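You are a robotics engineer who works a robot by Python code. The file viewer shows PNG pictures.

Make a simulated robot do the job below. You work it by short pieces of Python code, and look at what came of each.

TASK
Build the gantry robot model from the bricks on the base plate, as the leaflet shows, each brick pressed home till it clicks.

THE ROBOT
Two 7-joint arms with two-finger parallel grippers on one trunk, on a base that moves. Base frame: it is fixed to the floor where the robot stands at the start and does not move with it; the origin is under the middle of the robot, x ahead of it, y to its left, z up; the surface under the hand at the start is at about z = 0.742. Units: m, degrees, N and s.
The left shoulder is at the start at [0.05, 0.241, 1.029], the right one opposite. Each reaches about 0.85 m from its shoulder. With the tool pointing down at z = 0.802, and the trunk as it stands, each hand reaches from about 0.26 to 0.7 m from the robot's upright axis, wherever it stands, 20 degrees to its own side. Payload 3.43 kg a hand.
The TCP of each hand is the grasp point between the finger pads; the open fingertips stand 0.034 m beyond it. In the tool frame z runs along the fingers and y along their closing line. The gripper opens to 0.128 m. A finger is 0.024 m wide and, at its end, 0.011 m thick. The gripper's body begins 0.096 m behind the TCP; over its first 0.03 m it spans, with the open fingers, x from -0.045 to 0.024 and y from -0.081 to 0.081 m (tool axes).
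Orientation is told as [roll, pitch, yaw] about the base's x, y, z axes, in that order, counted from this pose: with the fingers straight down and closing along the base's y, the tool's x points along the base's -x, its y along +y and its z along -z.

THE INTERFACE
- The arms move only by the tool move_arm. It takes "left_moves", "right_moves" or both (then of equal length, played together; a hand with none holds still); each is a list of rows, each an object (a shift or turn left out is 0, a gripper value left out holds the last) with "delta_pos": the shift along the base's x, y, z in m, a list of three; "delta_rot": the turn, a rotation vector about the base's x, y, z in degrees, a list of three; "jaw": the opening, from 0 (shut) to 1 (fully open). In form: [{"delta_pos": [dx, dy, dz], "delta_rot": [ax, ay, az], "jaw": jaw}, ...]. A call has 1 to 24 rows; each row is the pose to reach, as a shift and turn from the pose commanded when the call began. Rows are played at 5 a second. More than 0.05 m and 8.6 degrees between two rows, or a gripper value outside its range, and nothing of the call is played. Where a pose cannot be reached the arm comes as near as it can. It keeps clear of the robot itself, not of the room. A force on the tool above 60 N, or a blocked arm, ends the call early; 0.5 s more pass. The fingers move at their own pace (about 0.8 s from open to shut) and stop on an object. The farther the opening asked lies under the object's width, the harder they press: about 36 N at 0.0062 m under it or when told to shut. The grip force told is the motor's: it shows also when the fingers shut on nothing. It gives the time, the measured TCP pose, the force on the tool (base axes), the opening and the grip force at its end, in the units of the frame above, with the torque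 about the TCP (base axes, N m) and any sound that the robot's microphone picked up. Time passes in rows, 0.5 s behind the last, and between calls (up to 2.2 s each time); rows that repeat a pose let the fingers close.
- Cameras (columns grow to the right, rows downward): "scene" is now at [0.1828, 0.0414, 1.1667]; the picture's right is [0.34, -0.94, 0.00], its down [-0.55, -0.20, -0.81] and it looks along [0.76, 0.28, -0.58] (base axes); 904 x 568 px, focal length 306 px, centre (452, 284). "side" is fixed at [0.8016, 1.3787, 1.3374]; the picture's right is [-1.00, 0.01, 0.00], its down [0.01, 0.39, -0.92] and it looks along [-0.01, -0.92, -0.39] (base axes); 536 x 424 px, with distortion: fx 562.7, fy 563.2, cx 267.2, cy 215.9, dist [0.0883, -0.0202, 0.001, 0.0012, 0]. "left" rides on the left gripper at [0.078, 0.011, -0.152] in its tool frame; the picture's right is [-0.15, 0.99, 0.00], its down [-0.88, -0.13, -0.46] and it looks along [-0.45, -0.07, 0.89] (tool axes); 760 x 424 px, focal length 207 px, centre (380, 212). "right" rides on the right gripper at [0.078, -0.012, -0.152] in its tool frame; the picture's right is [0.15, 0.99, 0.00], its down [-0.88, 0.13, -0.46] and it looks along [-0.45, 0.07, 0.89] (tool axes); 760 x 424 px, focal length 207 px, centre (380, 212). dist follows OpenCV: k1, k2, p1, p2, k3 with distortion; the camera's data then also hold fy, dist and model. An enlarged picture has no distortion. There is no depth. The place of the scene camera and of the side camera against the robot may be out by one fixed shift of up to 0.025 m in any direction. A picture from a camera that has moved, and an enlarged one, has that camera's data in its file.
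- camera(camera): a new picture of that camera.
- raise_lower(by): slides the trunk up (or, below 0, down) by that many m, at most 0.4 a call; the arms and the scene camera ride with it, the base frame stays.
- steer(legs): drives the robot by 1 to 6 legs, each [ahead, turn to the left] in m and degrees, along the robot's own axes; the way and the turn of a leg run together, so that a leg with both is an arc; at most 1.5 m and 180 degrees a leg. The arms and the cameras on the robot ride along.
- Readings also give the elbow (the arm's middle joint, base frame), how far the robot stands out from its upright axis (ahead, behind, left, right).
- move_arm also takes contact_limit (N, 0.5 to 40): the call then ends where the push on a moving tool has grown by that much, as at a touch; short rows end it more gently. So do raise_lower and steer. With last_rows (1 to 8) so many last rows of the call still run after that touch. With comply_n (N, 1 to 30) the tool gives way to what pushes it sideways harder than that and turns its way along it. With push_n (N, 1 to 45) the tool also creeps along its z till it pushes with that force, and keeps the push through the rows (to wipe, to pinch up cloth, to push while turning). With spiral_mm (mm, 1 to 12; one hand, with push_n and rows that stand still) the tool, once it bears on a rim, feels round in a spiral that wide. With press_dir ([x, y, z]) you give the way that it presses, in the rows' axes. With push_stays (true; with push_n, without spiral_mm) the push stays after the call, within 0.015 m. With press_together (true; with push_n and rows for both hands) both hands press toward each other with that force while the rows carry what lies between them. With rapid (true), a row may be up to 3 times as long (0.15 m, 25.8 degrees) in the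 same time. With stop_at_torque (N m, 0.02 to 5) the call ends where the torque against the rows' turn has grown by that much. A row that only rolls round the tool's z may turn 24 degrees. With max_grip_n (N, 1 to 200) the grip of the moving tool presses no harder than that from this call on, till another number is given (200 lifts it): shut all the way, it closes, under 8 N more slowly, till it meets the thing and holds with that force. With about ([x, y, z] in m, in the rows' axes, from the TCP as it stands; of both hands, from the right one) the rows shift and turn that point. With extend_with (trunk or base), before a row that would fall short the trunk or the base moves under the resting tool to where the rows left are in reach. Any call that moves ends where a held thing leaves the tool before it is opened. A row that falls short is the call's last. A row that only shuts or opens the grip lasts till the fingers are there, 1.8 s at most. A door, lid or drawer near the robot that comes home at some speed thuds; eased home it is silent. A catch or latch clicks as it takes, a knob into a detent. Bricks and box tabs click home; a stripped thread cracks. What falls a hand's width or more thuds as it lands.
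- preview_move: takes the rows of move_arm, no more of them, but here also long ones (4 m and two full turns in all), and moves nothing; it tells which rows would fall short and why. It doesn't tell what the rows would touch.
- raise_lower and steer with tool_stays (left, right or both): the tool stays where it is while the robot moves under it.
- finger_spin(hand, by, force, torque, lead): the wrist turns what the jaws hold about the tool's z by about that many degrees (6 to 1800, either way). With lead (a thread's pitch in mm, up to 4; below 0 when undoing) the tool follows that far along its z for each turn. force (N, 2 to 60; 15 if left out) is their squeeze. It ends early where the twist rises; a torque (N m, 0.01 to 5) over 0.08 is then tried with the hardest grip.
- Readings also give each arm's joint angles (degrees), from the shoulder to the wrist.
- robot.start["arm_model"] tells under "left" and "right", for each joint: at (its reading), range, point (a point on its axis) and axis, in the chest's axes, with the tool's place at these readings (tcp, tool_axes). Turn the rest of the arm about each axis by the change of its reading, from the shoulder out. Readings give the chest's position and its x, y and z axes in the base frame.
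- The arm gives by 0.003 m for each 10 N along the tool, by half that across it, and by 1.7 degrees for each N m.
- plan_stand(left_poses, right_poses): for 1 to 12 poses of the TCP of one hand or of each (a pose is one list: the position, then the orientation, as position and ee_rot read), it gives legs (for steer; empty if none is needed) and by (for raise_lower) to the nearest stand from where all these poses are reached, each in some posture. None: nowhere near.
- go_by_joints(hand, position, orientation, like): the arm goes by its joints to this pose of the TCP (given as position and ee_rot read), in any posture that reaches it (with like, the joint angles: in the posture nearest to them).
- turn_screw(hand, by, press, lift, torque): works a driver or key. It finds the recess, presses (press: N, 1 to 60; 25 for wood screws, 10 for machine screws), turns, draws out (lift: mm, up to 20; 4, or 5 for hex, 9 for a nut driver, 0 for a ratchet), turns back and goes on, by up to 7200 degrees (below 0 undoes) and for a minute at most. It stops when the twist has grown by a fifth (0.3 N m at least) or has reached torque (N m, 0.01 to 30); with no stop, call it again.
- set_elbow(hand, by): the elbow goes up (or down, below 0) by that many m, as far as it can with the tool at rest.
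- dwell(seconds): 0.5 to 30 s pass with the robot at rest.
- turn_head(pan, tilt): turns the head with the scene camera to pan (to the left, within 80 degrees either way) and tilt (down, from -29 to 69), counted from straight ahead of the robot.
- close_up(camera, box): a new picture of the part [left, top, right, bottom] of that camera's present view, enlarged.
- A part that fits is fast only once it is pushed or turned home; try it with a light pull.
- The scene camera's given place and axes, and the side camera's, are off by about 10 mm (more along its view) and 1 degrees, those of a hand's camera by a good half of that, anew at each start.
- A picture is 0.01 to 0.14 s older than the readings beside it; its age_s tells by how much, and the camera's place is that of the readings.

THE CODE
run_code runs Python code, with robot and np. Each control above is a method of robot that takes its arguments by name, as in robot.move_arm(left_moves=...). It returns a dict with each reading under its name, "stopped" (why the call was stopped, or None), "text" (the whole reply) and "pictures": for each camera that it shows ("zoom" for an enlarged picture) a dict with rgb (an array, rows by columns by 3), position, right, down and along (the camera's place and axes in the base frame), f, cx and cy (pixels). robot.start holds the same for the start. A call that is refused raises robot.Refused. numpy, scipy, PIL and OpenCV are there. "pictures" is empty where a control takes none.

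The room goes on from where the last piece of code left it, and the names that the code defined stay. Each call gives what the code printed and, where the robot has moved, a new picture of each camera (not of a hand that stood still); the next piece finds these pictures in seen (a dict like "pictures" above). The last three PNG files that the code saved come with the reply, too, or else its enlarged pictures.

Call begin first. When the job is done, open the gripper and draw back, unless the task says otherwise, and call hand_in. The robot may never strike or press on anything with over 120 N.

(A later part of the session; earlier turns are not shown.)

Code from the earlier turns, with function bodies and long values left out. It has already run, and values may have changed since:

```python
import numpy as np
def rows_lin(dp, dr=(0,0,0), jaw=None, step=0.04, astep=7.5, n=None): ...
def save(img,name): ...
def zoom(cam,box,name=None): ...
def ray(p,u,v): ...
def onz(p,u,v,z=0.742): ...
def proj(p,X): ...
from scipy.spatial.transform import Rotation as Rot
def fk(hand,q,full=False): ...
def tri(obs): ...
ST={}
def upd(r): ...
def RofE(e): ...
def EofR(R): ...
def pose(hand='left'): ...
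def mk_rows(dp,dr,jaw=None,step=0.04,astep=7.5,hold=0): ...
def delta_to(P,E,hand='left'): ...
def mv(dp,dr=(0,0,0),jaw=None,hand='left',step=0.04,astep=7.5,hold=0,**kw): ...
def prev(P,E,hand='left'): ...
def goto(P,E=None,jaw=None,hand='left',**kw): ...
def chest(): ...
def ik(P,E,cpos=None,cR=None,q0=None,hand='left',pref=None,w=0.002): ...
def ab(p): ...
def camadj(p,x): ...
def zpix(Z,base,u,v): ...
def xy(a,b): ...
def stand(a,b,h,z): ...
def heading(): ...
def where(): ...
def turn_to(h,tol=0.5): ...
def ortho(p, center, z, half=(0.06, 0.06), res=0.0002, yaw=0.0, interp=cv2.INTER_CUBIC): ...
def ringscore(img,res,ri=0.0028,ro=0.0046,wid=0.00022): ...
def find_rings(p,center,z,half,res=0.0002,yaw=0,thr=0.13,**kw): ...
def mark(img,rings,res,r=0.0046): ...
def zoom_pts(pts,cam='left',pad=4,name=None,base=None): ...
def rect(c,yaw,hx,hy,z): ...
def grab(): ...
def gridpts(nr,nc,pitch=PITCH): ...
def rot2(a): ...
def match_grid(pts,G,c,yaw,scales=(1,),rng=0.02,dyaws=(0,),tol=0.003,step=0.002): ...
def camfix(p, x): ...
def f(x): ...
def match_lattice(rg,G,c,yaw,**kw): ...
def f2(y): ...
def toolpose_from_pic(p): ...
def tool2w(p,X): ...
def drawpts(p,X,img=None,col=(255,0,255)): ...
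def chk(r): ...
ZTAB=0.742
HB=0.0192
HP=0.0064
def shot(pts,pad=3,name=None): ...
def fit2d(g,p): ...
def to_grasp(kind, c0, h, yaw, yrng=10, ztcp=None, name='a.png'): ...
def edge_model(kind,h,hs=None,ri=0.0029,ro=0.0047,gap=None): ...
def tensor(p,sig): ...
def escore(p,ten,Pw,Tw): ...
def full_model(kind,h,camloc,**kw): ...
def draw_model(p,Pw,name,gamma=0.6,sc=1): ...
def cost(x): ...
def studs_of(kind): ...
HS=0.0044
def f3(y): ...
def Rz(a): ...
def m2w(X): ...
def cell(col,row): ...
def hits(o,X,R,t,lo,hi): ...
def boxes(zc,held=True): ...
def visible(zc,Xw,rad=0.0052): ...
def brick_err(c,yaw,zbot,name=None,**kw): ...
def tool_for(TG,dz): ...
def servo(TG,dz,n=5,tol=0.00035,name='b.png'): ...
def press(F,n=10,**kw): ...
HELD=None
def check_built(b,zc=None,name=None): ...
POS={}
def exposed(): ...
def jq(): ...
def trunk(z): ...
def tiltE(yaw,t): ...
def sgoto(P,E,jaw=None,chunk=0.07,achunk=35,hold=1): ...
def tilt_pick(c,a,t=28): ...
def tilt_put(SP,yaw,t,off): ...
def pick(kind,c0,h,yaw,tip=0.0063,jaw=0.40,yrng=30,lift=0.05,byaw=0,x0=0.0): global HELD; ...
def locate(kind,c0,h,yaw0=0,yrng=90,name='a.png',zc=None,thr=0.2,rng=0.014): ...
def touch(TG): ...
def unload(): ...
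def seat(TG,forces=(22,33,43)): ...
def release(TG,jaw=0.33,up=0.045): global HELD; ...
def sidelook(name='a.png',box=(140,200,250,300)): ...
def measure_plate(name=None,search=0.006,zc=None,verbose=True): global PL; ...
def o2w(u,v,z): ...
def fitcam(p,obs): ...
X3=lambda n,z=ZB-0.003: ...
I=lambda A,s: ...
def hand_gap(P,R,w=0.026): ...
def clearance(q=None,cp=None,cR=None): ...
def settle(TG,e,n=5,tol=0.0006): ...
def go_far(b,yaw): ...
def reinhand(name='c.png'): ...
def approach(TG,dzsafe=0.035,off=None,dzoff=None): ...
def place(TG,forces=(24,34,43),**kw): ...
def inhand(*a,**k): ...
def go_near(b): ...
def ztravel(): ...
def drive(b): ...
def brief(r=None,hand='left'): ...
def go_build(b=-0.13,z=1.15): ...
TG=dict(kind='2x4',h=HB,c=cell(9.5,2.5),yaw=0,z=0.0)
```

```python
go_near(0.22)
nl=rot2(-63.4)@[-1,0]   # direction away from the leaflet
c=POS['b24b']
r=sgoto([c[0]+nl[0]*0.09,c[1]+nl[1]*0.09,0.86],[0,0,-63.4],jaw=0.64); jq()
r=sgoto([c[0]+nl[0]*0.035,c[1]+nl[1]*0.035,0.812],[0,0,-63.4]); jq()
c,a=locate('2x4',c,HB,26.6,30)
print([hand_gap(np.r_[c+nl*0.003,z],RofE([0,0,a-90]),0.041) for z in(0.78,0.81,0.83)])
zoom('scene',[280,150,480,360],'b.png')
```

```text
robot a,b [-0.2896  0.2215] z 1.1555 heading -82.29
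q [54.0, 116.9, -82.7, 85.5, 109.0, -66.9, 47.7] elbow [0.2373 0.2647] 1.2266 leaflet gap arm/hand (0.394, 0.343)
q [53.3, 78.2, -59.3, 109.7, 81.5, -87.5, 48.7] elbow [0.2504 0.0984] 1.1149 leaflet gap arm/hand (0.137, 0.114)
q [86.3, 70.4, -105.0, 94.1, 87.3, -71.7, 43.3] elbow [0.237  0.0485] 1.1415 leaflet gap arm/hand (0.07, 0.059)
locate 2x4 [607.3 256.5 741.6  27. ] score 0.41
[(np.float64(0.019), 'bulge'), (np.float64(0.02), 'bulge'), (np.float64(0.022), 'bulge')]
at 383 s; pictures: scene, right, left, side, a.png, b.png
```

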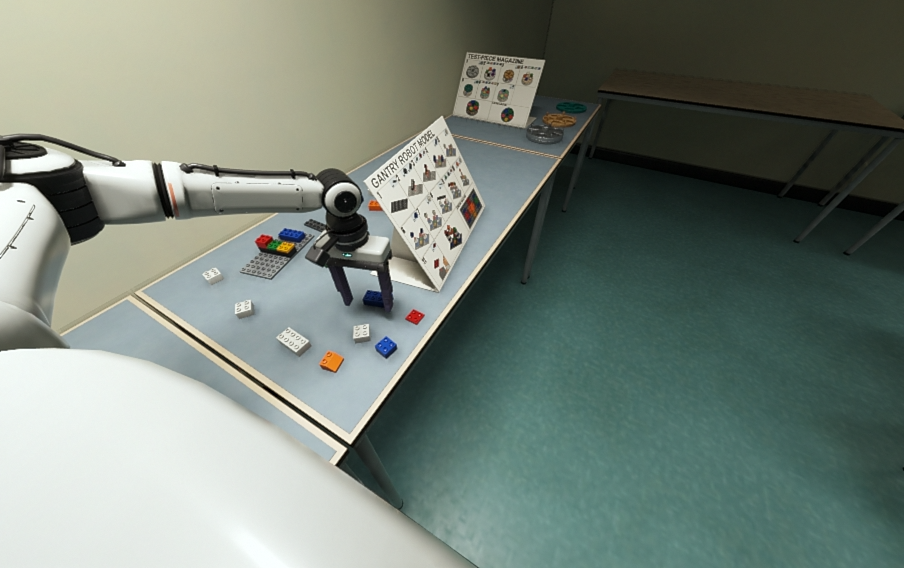

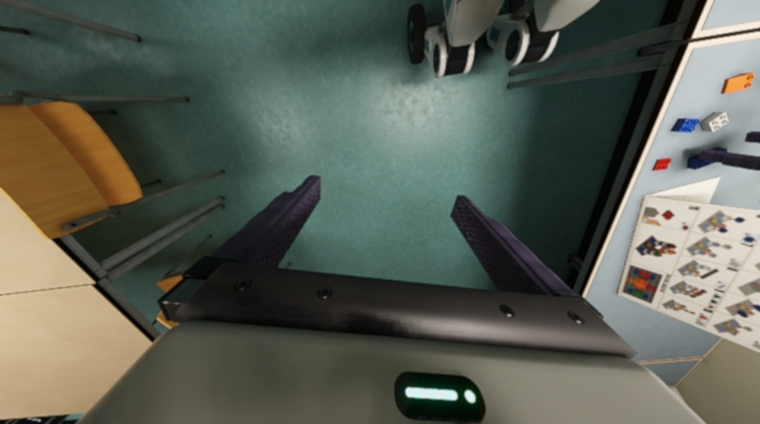

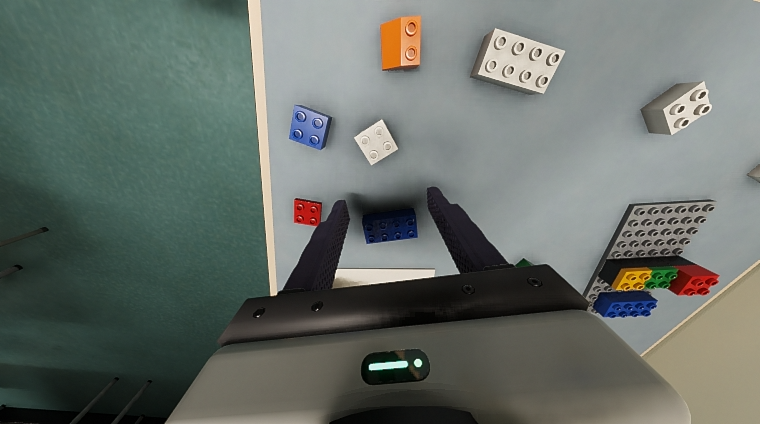

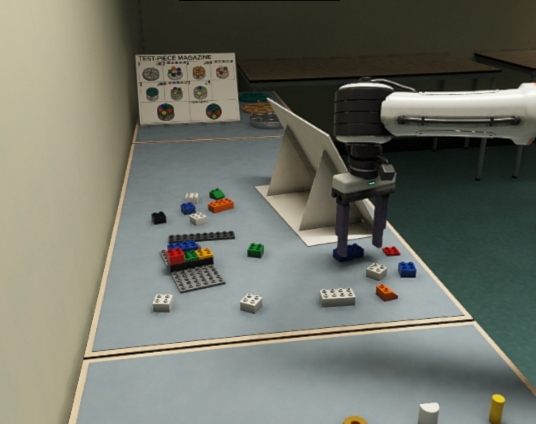

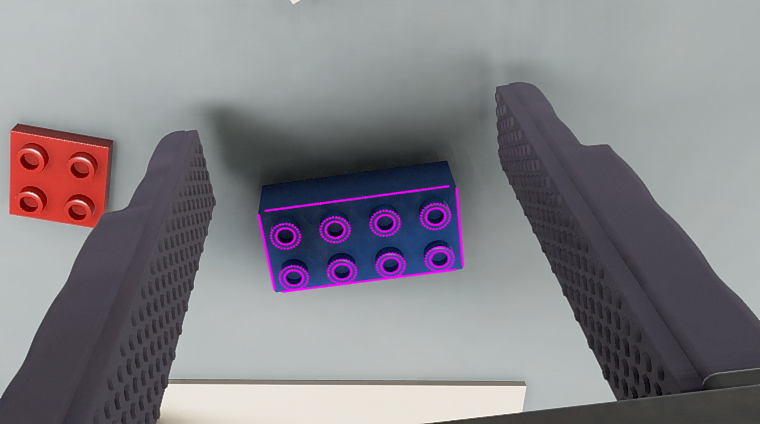

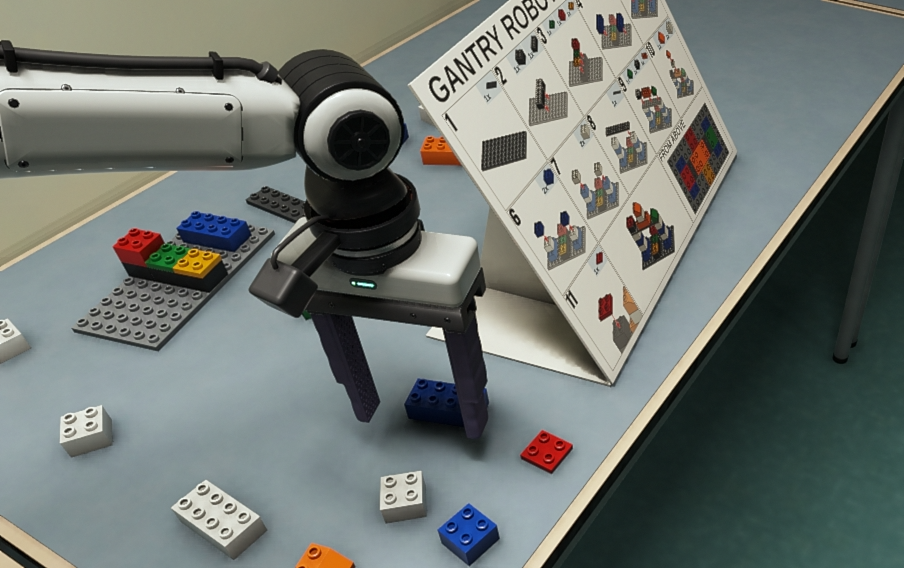

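```python
def full_model(kind,h,camloc,**kw):
    _,_,_,_,line,(P,T,W,L),(hx,hy)=edge_model(kind,h,**kw)
    for s in(-1,1):
        if camloc[0]*s>hx+0.005: line([s*hx,-hy,0],[s*hx,hy,0],1.5,5)
        if camloc[1]*s>hy+0.02: line([-hx,s*hy,0],[hx,s*hy,0],1.2,5)
    return np.array(P),np.array(T),np.array(W),np.array(L)
def pick(kind,c0,h,yaw,tip=0.0063,jaw=0.40,yrng=30,lift=0.05,byaw=0,x0=0.0,width=0.0305,liftxy=(0,0),gentle=False):
    global HELD
    HELD=None; zg=ZTAB+0.034+tip; c=np.array(c0[:2]); a=yaw+byaw
    for k,zt in enumerate((ZTAB+h+HS+0.034+0.005,zg)):
        L=np.abs(studs_of(kind)).max()+0.034
        zc=shot(rect(c,a,L,0.042,ZTAB+h+HS)); c,a=locate(kind,c,h,a,yrng if k==0 else 8,'a.png',zc)
        P,R=zc['tool']; z=0.5*(P[2]+ST['left_position'][2]); E=[0,0,a-byaw]
        dr=np.degrees(Rot.from_matrix(RofE(E)@R.T).as_rotvec()); cg=c+rot2(a-byaw)@[x0,0]; dp=np.array([cg[0]-P[0],cg[1]-P[1],zt-z])
        if k==0:
            t=prev(np.r_[cg,zg],E)
            if 'every row' not in t: print(t); raise RuntimeError('reach')
            r=mv(dp,dr,jaw=jaw,step=0.004 if gentle else 0.02,hold=2,**(dict(contact_limit=2.5) if gentle else {}))
        else:
            if np.linalg.norm(dr)<0.45: dr=np.zeros(3)
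            if np.hypot(*dp[:2])>0.003: mv([dp[0],dp[1],0],dr,hold=1); dp[:2]=0; dr=np.zeros(3)
            r=mv(dp,dr,step=0.004 if tip>0.003 else 0.002,contact_limit=3 if gentle else 5)
        if r['stopped']:
            brief(r)
            if not(k==1 and r['left_position'][2]<zg+0.0012): raise RuntimeError('stopped on the way down')
            mv([0,0,0.0006])
    zz=[ST['left_position'][2]]
    r=mv([0,0,0],jaw=0.0,hold=2); brief(r); zz.append(r['left_position'][2])
    if not abs(r['left_opening']-width)<0.003: raise RuntimeError('odd opening')
    if gentle: zoom('scene',[300,150,480,330],'b.png'); jq()
    zz.append(toolpose_from_pic(robot.camera(camera='left')['pictures']['left'])[0][2])
    zb=np.mean(zz+[zg])-ZTAB
    r=mv([liftxy[0],liftxy[1],lift],step=0.02,hold=1); brief(r); jq()
    return inhand(kind,h,zb,yaw=byaw,name='c.png',x0=x0)
x=pick('2x4',c,HB,a-90,jaw=0.63,byaw=90,x0=-0.003,width=0.0625,liftxy=nl*0.02,gentle=True)
```

```text
locate 2x4 [607.4 256.2 741.3  26.9] score 0.40
locate 2x4 [606.9 255.  741.8  27. ] score 0.45
P [0.6055 0.2579 0.7813] E [0.0, 0.1, -62.8] F [-0.7, 0.4, -0.2] open 0.0624 gf 36.1 
q [85.1, 62.8, -108.0, 81.1, 91.3, -67.7, 37.9] elbow [0.2212 0.0134] 1.1292 leaflet gap arm/hand (0.024, 0.016)
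P [0.5962 0.2771 0.8309] E [0.0, 0.1, -62.8] F [0.2, -0.4, 0.0] open 0.0624 gf 36.6 
q [90.0, 68.3, -106.1, 90.2, 90.1, -74.0, 41.4] elbow [0.2312 0.0371] 1.1492 leaflet gap arm/hand (0.06, 0.04)
in hand x,y,z(mm),yaw,pitch [-2.56 -0.29 40.26 -0.12 -0.35] score 0.46
at 390 s; pictures: scene, left, side, a.png, b.png, c.png
```

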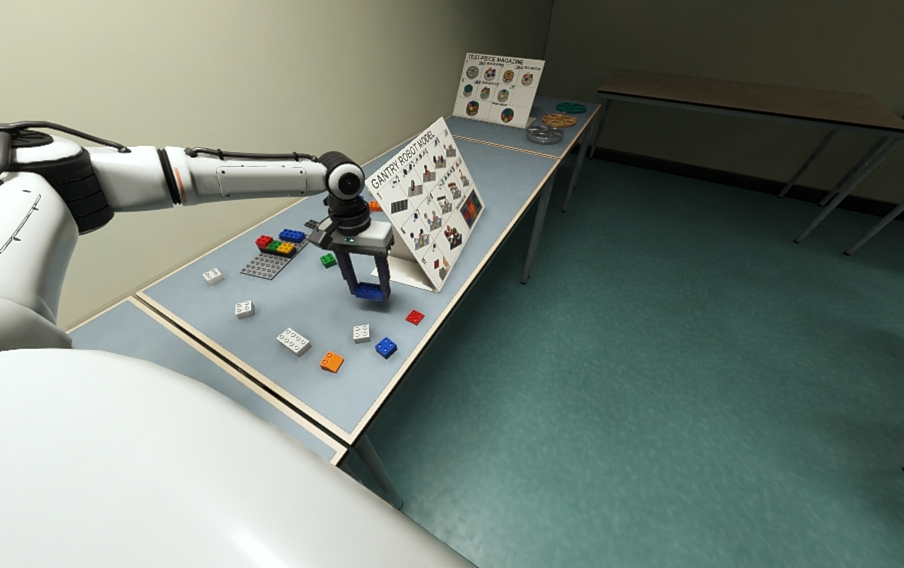

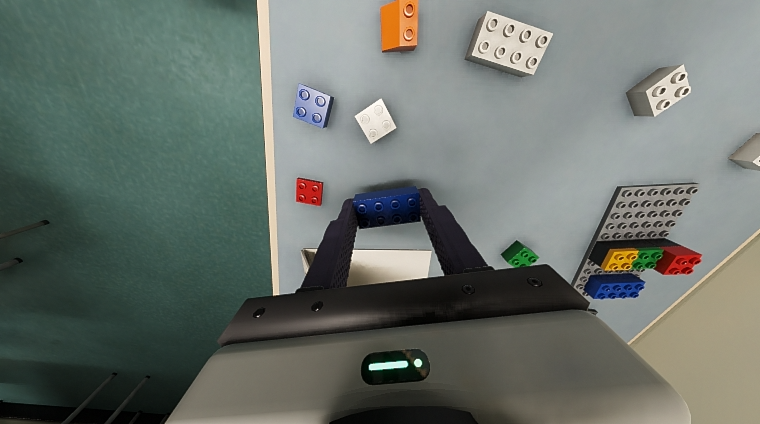

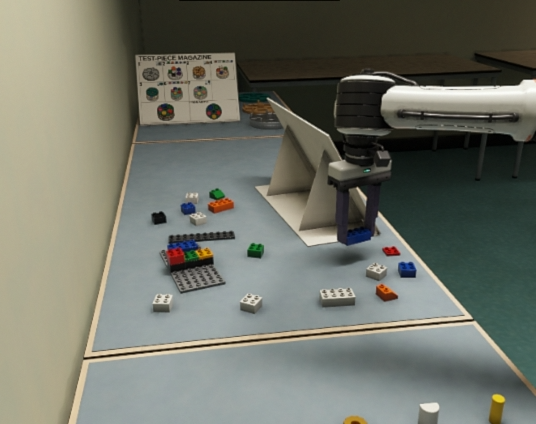

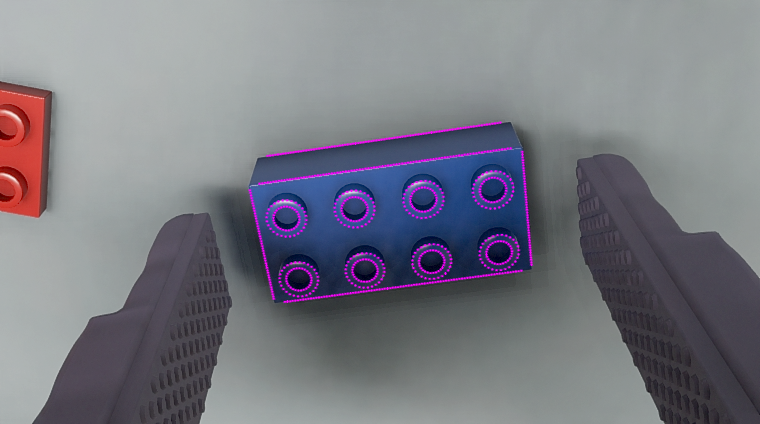

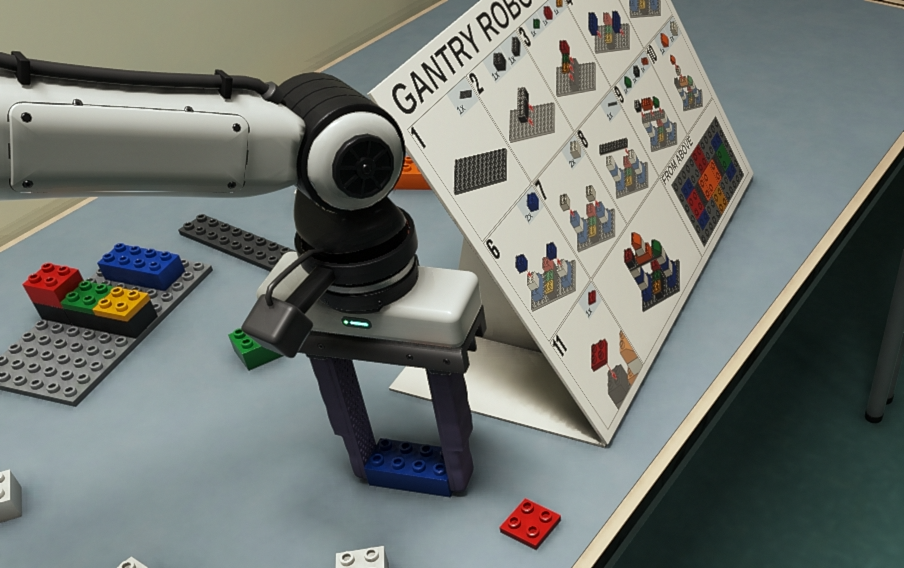

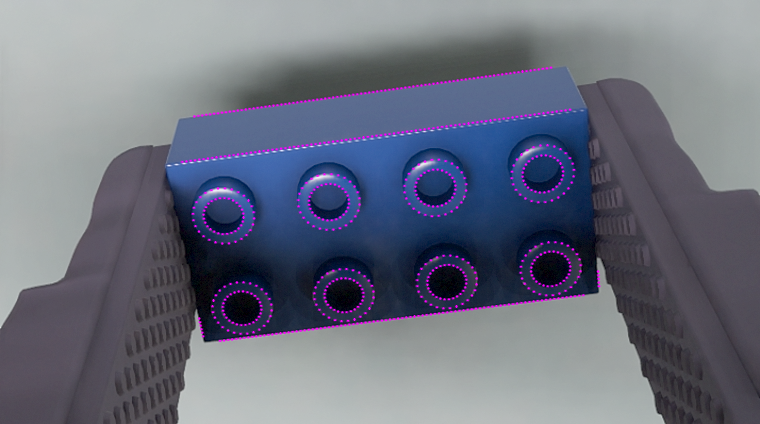

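```python
def place(TG,forces=(24,34,43),jaw=0.33,up=0.045,**kw):
    approach(TG,**kw); e=touch(TG); e=settle(TG,e,tol=0.0005)
    if np.hypot(e[0],e[1])>0.0008 or e[2]<-0.0046: print('NOT ALIGNED'); return False
    cl,e=seat(TG,forces); print('click',cl)
    if cl and abs(e[2])<0.0018: release(TG,jaw,up); return True
    return False
r=sgoto([0.60,0.38,0.87],[0,0,-63])
go_build(-0.12)
p=pose()[0]; sgoto(p,[0,0,30])
TG=dict(kind='2x4',h=HB,c=cell(1.5,2.5),yaw=180,z=0.0)
print(place(TG,forces=(32,42),dzsafe=0.04,jaw=0.585)); sidelook()
```

```text
robot a,b [-0.2891 -0.1214] z 1.1557 heading -82.37
q [96.2, 115.0, -97.7, 73.7, 88.0, -87.0, -22.0] elbow [ 0.2416 -0.0614] 1.1374 leaflet gap arm/hand (0.191, 0.182)
q [98.5, 118.0, -107.9, 62.8, 91.3, -78.7, 139.7] elbow [ 0.235 -0.046] 1.1226 leaflet gap arm/hand (0.196, 0.235)
in hand x,y,z(mm),yaw,pitch [-2.72 -0.36 40.51  0.36 -0.2 ] score 0.45
plate [ 0.9572  0.301  21.9439] studs 35/50/50 rms 0.10mm dz -0.2 tilt [-0.06  0.06]
   brick err (model frame, mm) [  2.82  -0.72 -24.03] rot [ 0.02  0.21 -0.46]
   brick err (model frame, mm) [-0.69 -0.58  0.64] rot [ 0.42  0.2  -0.01]
   brick err (model frame, mm) [ 0.35 -0.28  0.43] rot [0.37 0.25 0.04]
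   brick err (model frame, mm) [ 0.31 -0.29 -3.52] rot [0.37 0.27 0.04]
   brick err (model frame, mm) [ 0.39 -0.86 -2.2 ] rot [0.32 0.25 0.  ]
   brick err (model frame, mm) [ 0.06  0.47 -2.27] rot [0.32 0.21 0.03]
   brick err (model frame, mm) [ 0.41 -0.73 -1.79] rot [0.34 0.26 0.02]
P [0.9358 0.3577 0.7912] E [-0.2, 0.7, 111.5] F [0.2, -1.1, -0.1] open 0.0627 gf 35.3 ['stopped in row 7 (left hand): the force on the tool changed ']
plate [ 0.9575  0.2998 21.7409] studs 30/43/43 rms 0.10mm dz 0.1 tilt [-0.05  0.07]
   brick err (model frame, mm) [-0.04  0.09 -2.95] rot [ 0.36  0.28 -0.03]
P [0.936  0.3564 0.7866] E [-0.3, 0.4, 111.5] F [1.2, 4.3, 30.9] open 0.0627 gf 35.8 ['heard: click']
   brick err (model frame, mm) [-0.1   0.19  0.64] rot [0.1  0.37 0.02]
unloaded [ 1.56 -1.72  1.7 ]
click True
P [0.9357 0.3576 0.7867] E [-0.3, 0.5, 111.5] F [0.4, 0.2, -0.1] open 0.0743 gf 0.1 
P [0.9354 0.3564 0.8311] E [-0.3, 0.5, 111.5] F [0.1, -0.4, -0.2] open 0.0743 gf 0.1 
plate [ 0.9564  0.3019 21.8494] studs 42/58/58 rms 0.08mm dz 0.4 tilt [-0.09  0.02]
height off by 0.00 mm, score 0.33
True
at 425 s; pictures: scene, right, left, side, c.png, b.png, a.png
```

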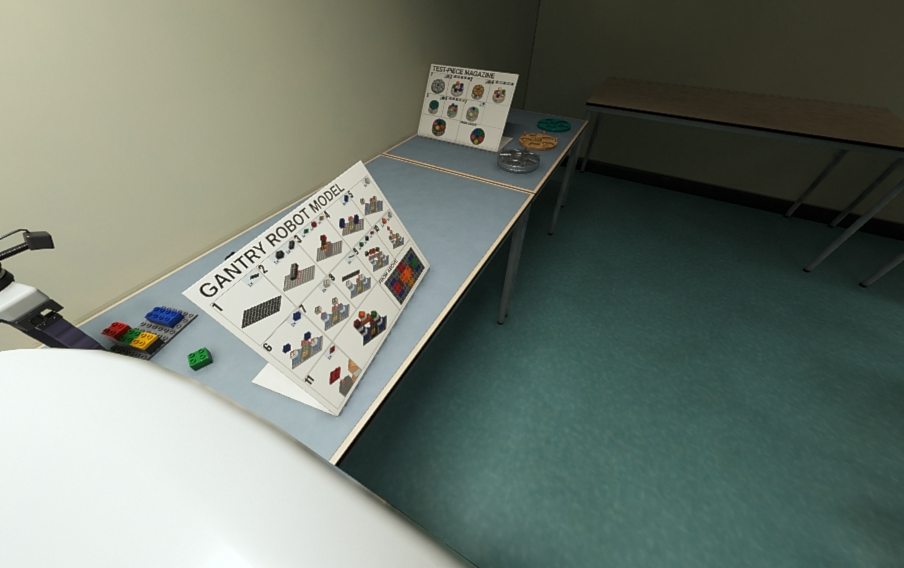

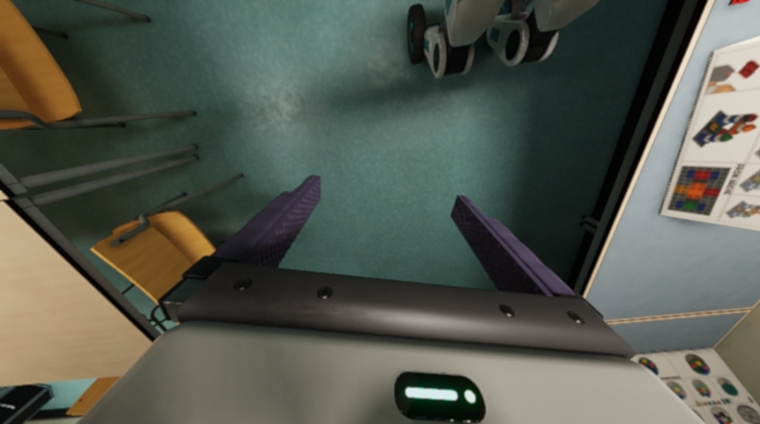

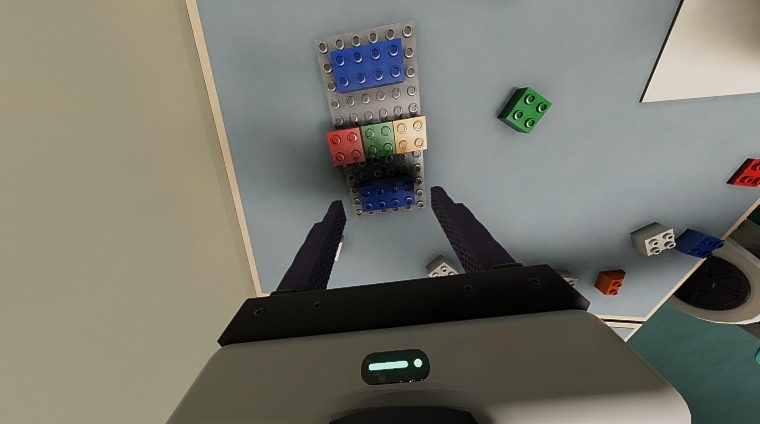

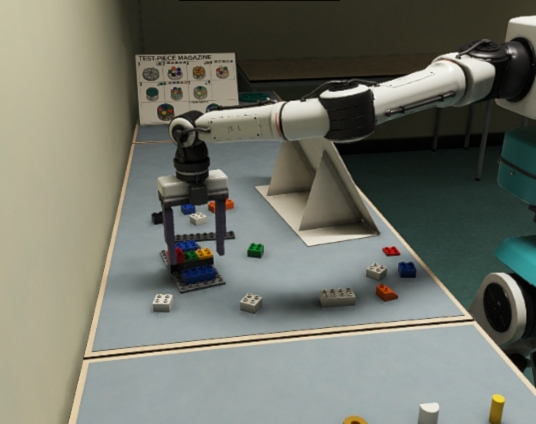

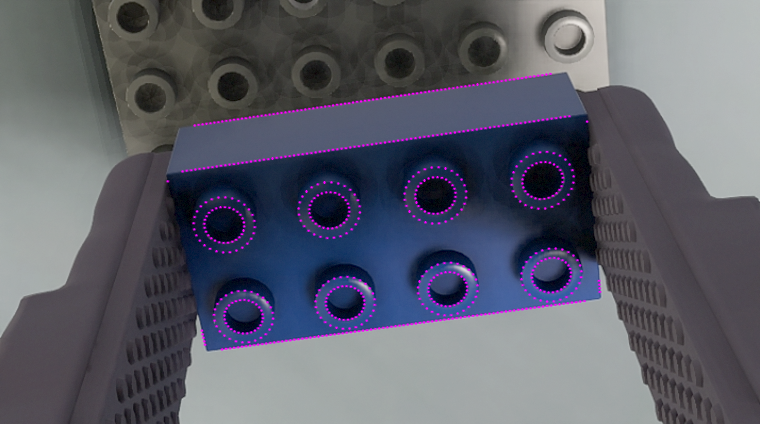

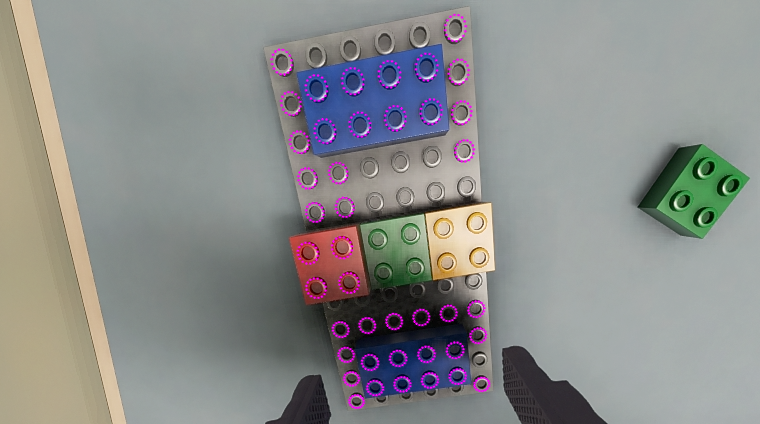

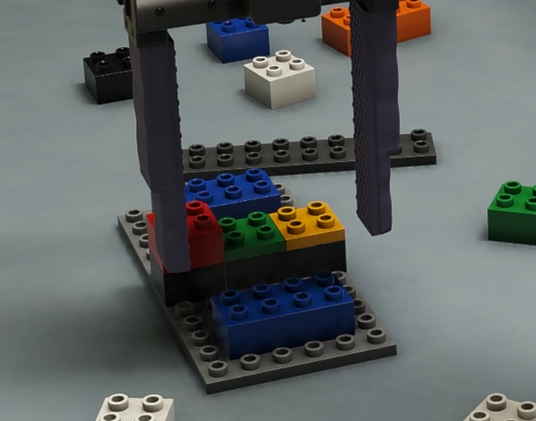

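```python
p=pose()[0]; sgoto([p[0],p[1],0.88],[0,0,60],jaw=0.4)
upd(robot.set_elbow(hand='left',by=0.08)); jq()
r=sgoto([POS['w2'][0],POS['w2'][1],0.87],[0,0,-15]); jq()
r=sgoto([POS['w2'][0],POS['w2'][1],0.82],[0,0,-15]); jq()
c,a=locate('2x2',POS['w2'],HB,-15,90)
x=pick('2x2',c,HB,a)
TG=dict(kind='2x2',h=HB,c=cell(1.5,2.5),yaw=0,z=HB)
p=pose()[0]; sgoto([p[0],p[1],0.87],[0,0,a])
print(place(TG,dzsafe=0.04)); sidelook()
```

```text
q [60.7, 116.3, -94.3, 63.2, 116.6, -69.4, 84.0] elbow [ 0.2385 -0.0712] 1.2102 leaflet gap arm/hand (0.215, 0.196)
q [70.6, 143.6, -104.3, 92.2, 106.1, -64.1, 10.0] elbow [0.1535 0.0508] 1.2309 leaflet gap arm/hand (0.249, 0.227)
q [74.8, 140.4, -112.3, 89.8, 103.8, -58.8, 10.9] elbow [0.1642 0.0496] 1.2069 leaflet gap arm/hand (0.248, 0.23)
locate 2x2 [824.7 462.5 741.3 -27.3] score 0.46
locate 2x2 [824.7 462.5 741.2 -27.3] score 0.46
locate 2x2 [824.5 462.9 741.3 -27.2] score 0.47
P [0.8259 0.4606 0.7837] E [0.0, 0.1, -27.4] F [0.4, 0.3, 0.0] open 0.0306 gf 35.8 
P [0.8261 0.4616 0.8334] E [0.0, 0.1, -27.4] F [0.6, -1.1, -0.2] open 0.0306 gf 36.1 
q [74.4, 140.3, -109.7, 89.5, 103.9, -61.1, -1.5] elbow [0.1644 0.0476] 1.2115 leaflet gap arm/hand (0.247, 0.23)
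in hand x,y,z(mm),yaw,pitch [ 1.74 -0.37 40.77  1.11 -0.32] score 0.51
q [68.0, 114.5, -102.2, 61.5, 114.9, -67.3, 43.9] elbow [ 0.2423 -0.072 ] 1.1918 leaflet gap arm/hand (0.209, 0.201)
in hand x,y,z(mm),yaw,pitch [ 1.81 -0.38 40.68  1.04 -0.3 ] score 0.50
plate [ 0.9578  0.3005 21.8302] studs 42/42/42 rms 0.05mm dz 0.7 tilt [0.01 0.14]
   brick err (model frame, mm) [  0.16  -3.8  -24.05] rot [-0.35  0.35  0.13]
   brick err (model frame, mm) [-0.42  1.44 -0.5 ] rot [-0.35  0.35  0.16]
   brick err (model frame, mm) [0.77 0.35 0.94] rot [-0.32  0.35  0.13]
   brick err (model frame, mm) [ 0.78  0.33 -3.11] rot [-0.33  0.34  0.13]
   brick err (model frame, mm) [ 0.09 -0.51 -1.81] rot [-0.37  0.33  0.16]
   brick err (model frame, mm) [ 0.19 -0.44 -1.73] rot [-0.36  0.29  0.15]
   brick err (model frame, mm) [-0.02  0.64 -1.73] rot [-0.37  0.31  0.16]
P [0.9366 0.3601 0.8107] E [0.4, 0.1, 20.8] F [-0.3, 1.0, 0.7] open 0.0303 gf 36.5 ['stopped in row 9 (left hand): the force on the tool changed ']
plate [ 0.9574  0.3004 22.0052] studs 41/41/41 rms 0.06mm dz -0.0 tilt [-0.03  0.14]
   brick err (model frame, mm) [ 0.04  0.09 -2.69] rot [-0.35  0.32  0.12]
P [0.9365 0.3591 0.808 ] E [0.1, 0.1, 20.9] F [-1.2, -0.4, 22.1] open 0.0303 gf 36.1 ['heard: click']
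   brick err (model frame, mm) [0.03 0.06 0.57] rot [-0.13  0.38 -0.02]
unloaded [1.44 0.98 2.19]
click True
P [0.9362 0.3592 0.8083] E [0.1, 0.5, 20.9] F [0.6, 1.0, 0.4] open 0.0425 gf 0.0 
P [0.9369 0.3589 0.8517] E [0.1, 0.5, 20.9] F [-0.3, -0.7, 0.3] open 0.0425 gf 0.0 
plate [ 0.9582  0.3005 21.9185] studs 45/46/46 rms 0.05mm dz -0.1 tilt [-0.01  0.13]
height off by 0.25 mm, score 0.48
True
at 460 s; pictures: scene, left, side, c.png, b.png, a.png
```

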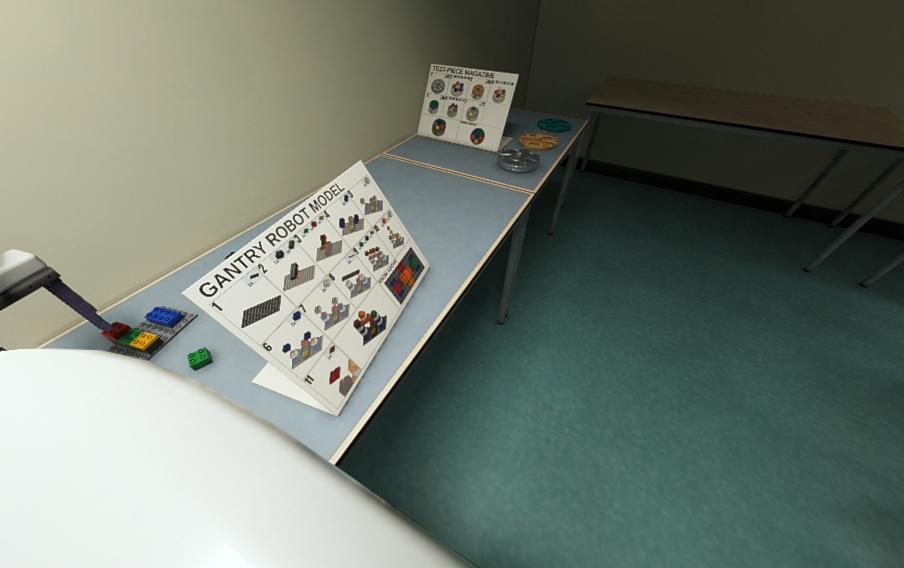

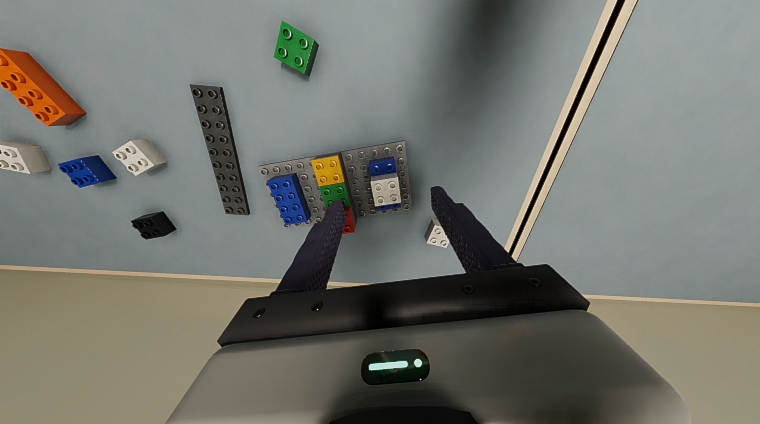

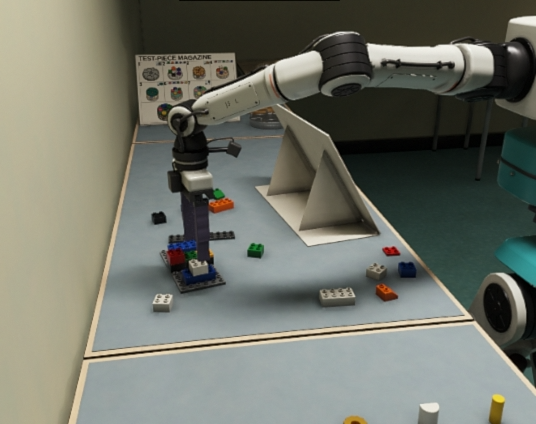

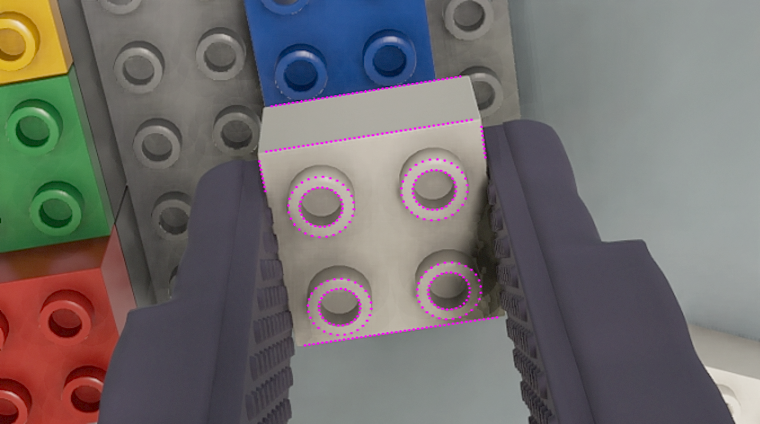

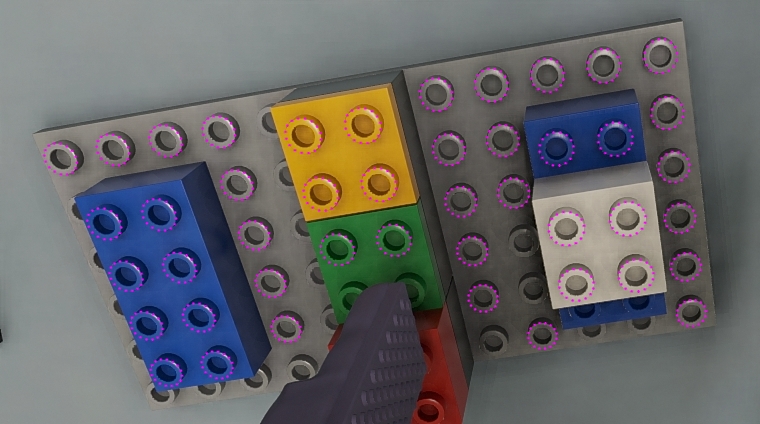

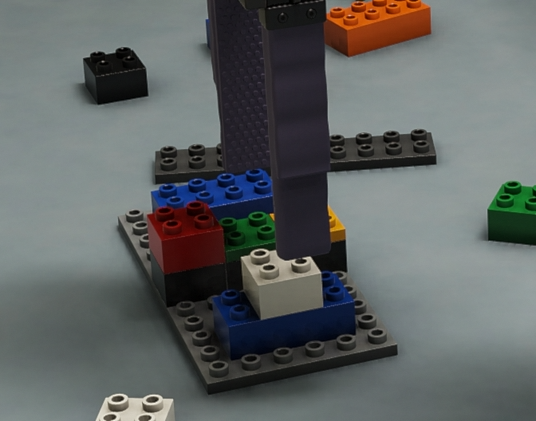

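```python
p=pose()[0]; sgoto([p[0],p[1],0.88],[0,0,15],jaw=0.42)
drive(0.0)
t=20; E=tiltE(5,t); ax=RofE(E)[:,2]
r=sgoto(np.r_[POS['w1'],0.754]-(0.034+0.09)*ax,E); jq()
r=sgoto(np.r_[POS['w1'],0.754]-(0.034+0.04)*ax,E); jq()
c,a=locate('2x2',POS['w1'],HB,5,90)
def tilt_pick(c,a,t=28):
    for back in(0.022,0.0):
        L=0.042; zc=shot(rect(c,0,L,L,ZTAB+HB+HS)); c,a=locate('2x2',c,HB,a,10,'a.png',zc)
        E=tiltE(a,t); ax=RofE(E)[:,2]
        P=np.r_[c,0.7555]+ax*0.005-(0.034+back)*ax
        tt=prev(P,E)
        if 'every row' not in tt: print(tt); raise RuntimeError('reach')
        Pt,Rt=zc['tool']; dr=np.degrees(Rot.from_matrix(RofE(E)@Rt.T).as_rotvec())
        r=mv(P-Pt,dr,step=0.02 if back else 0.004,hold=1 if back else 0,**({} if back else dict(contact_limit=6))); brief(r); jq()
        if r['stopped']: raise RuntimeError('stopped')
    r=mv([0,0,0],jaw=0.0,hold=2); brief(r)
    if abs(r['left_opening']-0.0305)>0.003: raise RuntimeError('odd opening')
    off=np.array(r['left_position'])-np.r_[c,ZTAB]
    r=mv([-0.01,0,0.05],step=0.02); brief(r)
    return a,t,Rz(-a)@off
ga,gt,goff=tilt_pick(c,a,20)
```

```text
robot a,b [-0.2882  0.0008] z 1.1568 heading -82.8
q [60.7, 121.6, -96.4, 81.4, 94.1, -48.3, 51.5] elbow [0.227  0.0695] 1.226 leaflet gap arm/hand (0.291, 0.248)
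q [63.9, 115.5, -105.5, 74.1, 97.1, -41.8, 49.2] elbow [0.2418 0.0534] 1.2043 leaflet gap arm/hand (0.291, 0.258)
locate 2x2 [992.8 455.9 742.3  -3.6] score 0.42
locate 2x2 [992.6 455.9 742.6  -3.5] score 0.42
P [0.9773 0.4569 0.804 ] E [0.1, -19.8, -3.9] F [0.1, -1.0, -0.6] open 0.0536 gf 0.1 
q [69.9, 111.9, -112.4, 66.7, 104.2, -39.2, 32.5] elbow [0.2484 0.0426] 1.1833 leaflet gap arm/hand (0.29, 0.288)
locate 2x2 [994.  455.5 742.2  -3.7] score 0.41
P [0.9849 0.4553 0.783 ] E [0.0, -19.8, -3.3] F [0.5, 0.0, 0.7] open 0.0536 gf 0.0 
q [72.9, 108.2, -119.0, 61.8, 108.6, -36.6, 30.2] elbow [0.2533 0.0259] 1.1688 leaflet gap arm/hand (0.282, 0.294)
P [0.985  0.4551 0.783 ] E [0.0, -19.9, -3.3] F [0.0, 0.7, -0.6] open 0.0308 gf 36.0 
P [0.9764 0.4558 0.832 ] E [0.0, -19.8, -3.3] F [0.1, -0.4, 0.0] open 0.0307 gf 36.1
at 470 s; pictures: scene, right, left, side, a.png
```

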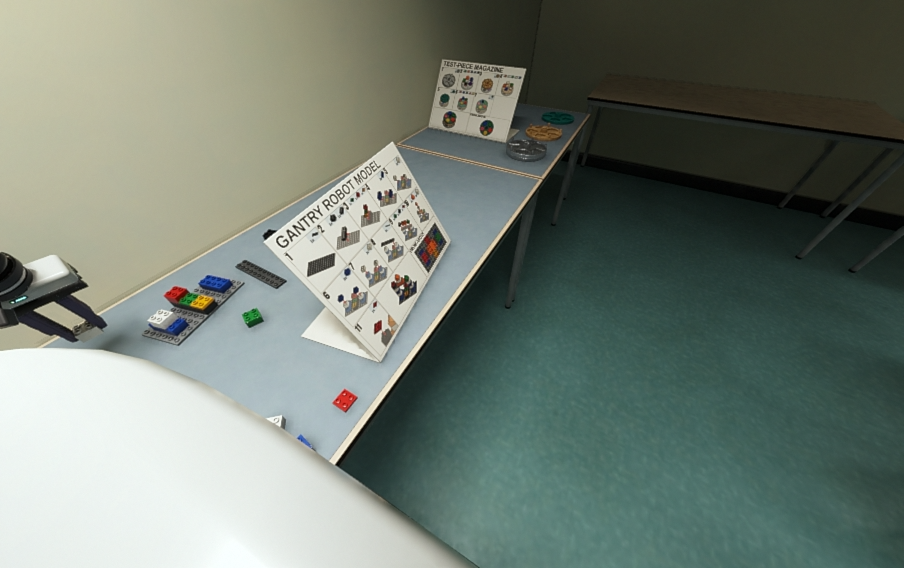

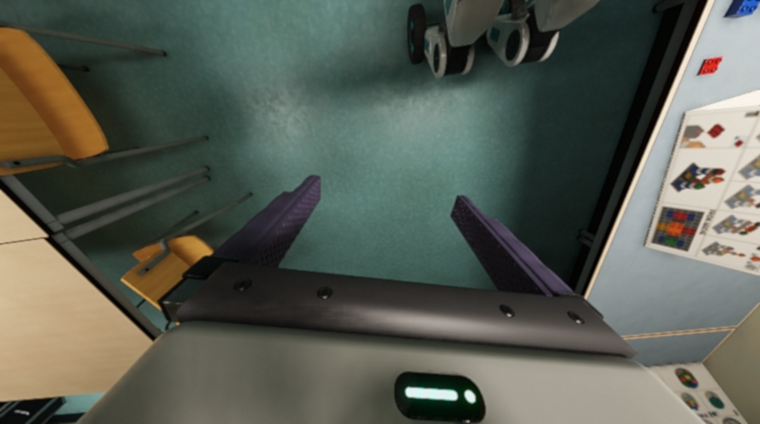

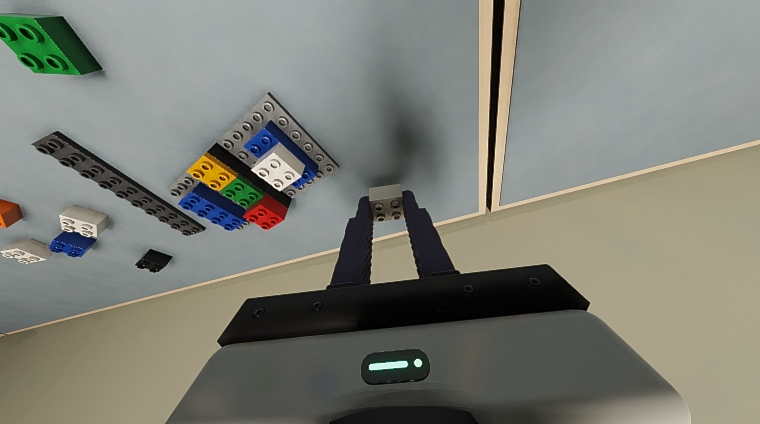

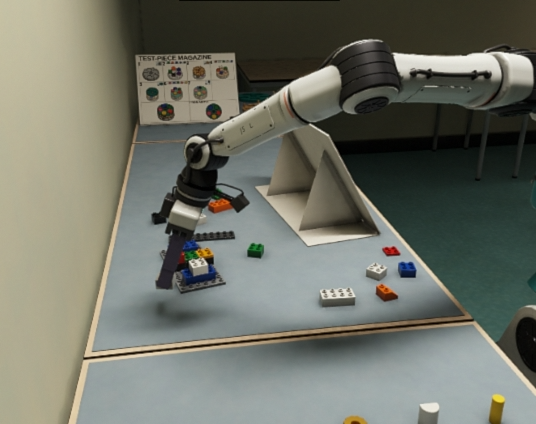

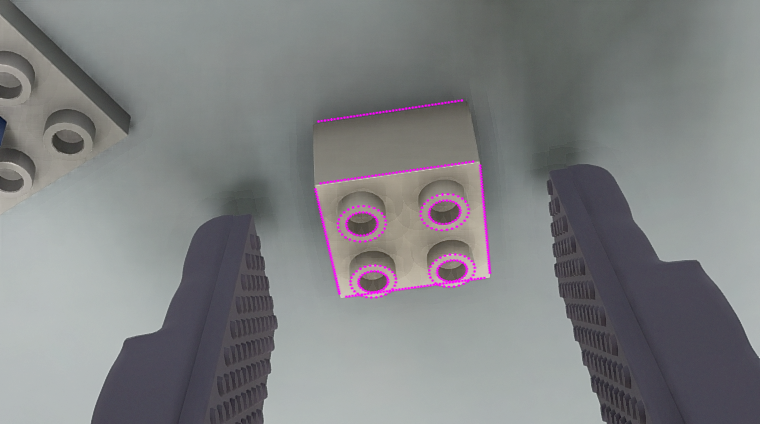

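```python
SP=np.array([0.905,0.475])
def tilt_put(SP,yaw,t,off,zh=0.05):
    E=tiltE(yaw,t); P=np.r_[SP,ZTAB]+Rz(yaw)@off
    r=sgoto(P+[0,0,zh],E); jq()
    r=sgoto(P+[0,0,0.007],E); jq()
    r=mv([0,0,-0.012],step=0.001,contact_limit=3); brief(r)
    r=mv([0,0,0],jaw=0.42,hold=2); brief(r)
    r=mv([-0.01,0,0.05],step=0.015)
    r=sgoto([SP[0],SP[1],0.825],[0,0,yaw]); jq()
tilt_put(SP,0,gt,goff)
x=pick('2x2',SP,HB,0)
go_build(-0.16)
TG=dict(kind='2x2',h=HB,c=cell(9.5,2.5),yaw=0,z=HB)
print(place(TG,dzsafe=0.04)); sidelook()
```

```text
q [60.3, 127.0, -104.7, 93.8, 88.4, -37.8, 55.2] elbow [0.2118 0.0999] 1.2368 leaflet gap arm/hand (0.275, 0.253)
q [61.1, 121.4, -112.4, 91.0, 84.1, -31.1, 61.6] elbow [0.227 0.075] 1.2207 leaflet gap arm/hand (0.269, 0.261)
P [0.894  0.4728 0.7824] E [0.1, -20.2, 0.3] F [-0.2, 0.1, 1.1] open 0.0307 gf 36.1 ['stopped in row 10 (left hand): the force on the tool changed']
P [0.894  0.4728 0.7824] E [0.1, -20.2, 0.3] F [0.0, 0.4, -0.2] open 0.0535 gf 0.0 
q [67.8, 115.1, -106.2, 66.0, 116.0, -62.0, 25.5] elbow [0.2413 0.0525] 1.1943 leaflet gap arm/hand (0.305, 0.288)
locate 2x2 [905.1 473.8 741.8   0.2] score 0.47
locate 2x2 [905.8 473.5 741.5   0.3] score 0.47
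P [0.9061 0.4715 0.7821] E [-0.1, 0.0, 0.2] F [0.8, 0.6, 0.4] open 0.0307 gf 35.9 
P [0.9058 0.4705 0.8313] E [-0.1, -0.1, 0.2] F [0.2, -0.2, 0.4] open 0.0307 gf 36.1 
q [66.8, 115.3, -104.2, 66.7, 115.3, -62.7, 26.9] elbow [0.2429 0.0529] 1.1964 leaflet gap arm/hand (0.305, 0.283)
in hand x,y,z(mm),yaw,pitch [ 1.64 -0.34 39.94  0.39 -0.17] score 0.51
robot a,b [-0.2876 -0.165 ] z 1.1569 heading -82.2
q [59.5, 113.7, -85.7, 72.7, 109.3, -71.7, 39.2] elbow [ 0.2451 -0.1232] 1.2043 leaflet gap arm/hand (0.178, 0.14)
q [57.9, 97.7, -90.0, 41.1, 117.9, -73.2, 42.9] elbow [ 0.2623 -0.1942] 1.1619 leaflet gap arm/hand (0.126, 0.203)
in hand x,y,z(mm),yaw,pitch [ 1.74 -0.29 39.75  0.41 -0.07] score 0.50
plate [ 0.9557  0.3004 21.9226] studs 39/42/42 rms 0.08mm dz 0.4 tilt [-0.01  0.17]
   brick err (model frame, mm) [ -1.63  -0.84 -24.79] rot [-0.01 -0.06 -0.05]
   brick err (model frame, mm) [-1.39  0.16  0.27] rot [-0.01 -0.06 -0.04]
   brick err (model frame, mm) [ 0.55 -1.13  0.67] rot [-0.03 -0.05 -0.1 ]
   brick err (model frame, mm) [ 0.55 -1.12 -3.34] rot [-0.04 -0.05 -0.1 ]
   brick err (model frame, mm) [ 0.48 -0.08 -2.49] rot [-0.09 -0.1  -0.02]
   brick err (model frame, mm) [-0.47 -0.53 -2.41] rot [-0.02 -0.11 -0.08]
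   brick err (model frame, mm) [ 0.64 -0.08 -1.35] rot [-0.08 -0.07 -0.03]
P [0.9839 0.2398 0.8105] E [0.0, 0.4, 21.5] F [-0.2, -0.9, 0.3] open 0.0307 gf 36.1 ['stopped in row 7 (left hand): the force on the tool changed ']
plate [ 0.956   0.2996 21.9646] studs 35/39/39 rms 0.08mm dz -0.0 tilt [-0.09  0.24]
   brick err (model frame, mm) [-0.02 -0.   -3.  ] rot [-0.05 -0.1  -0.08]
P [0.9839 0.2405 0.8058] E [-0.2, 0.1, 21.8] F [-3.4, -1.7, 22.7] open 0.0307 gf 35.8 ['heard: click']
   brick err (model frame, mm) [-0.02 -0.01  0.19] rot [ 0.14  0.16 -0.24]
unloaded [1.02 0.08 3.43]
click True
P [0.9826 0.2402 0.8055] E [0.2, 0.2, 21.7] F [-0.1, -0.2, 0.0] open 0.0424 gf 0.0 
P [0.9829 0.2402 0.8487] E [0.1, 0.2, 21.7] F [-0.5, 0.4, 0.1] open 0.0424 gf 0.1 
plate [ 0.9556  0.2999 22.001 ] studs 43/46/46 rms 0.07mm dz 0.3 tilt [-0.05  0.15]
height off by 0.25 mm, score 0.48
True
at 508 s; pictures: scene, right, left, side, c.png, b.png, a.png
```

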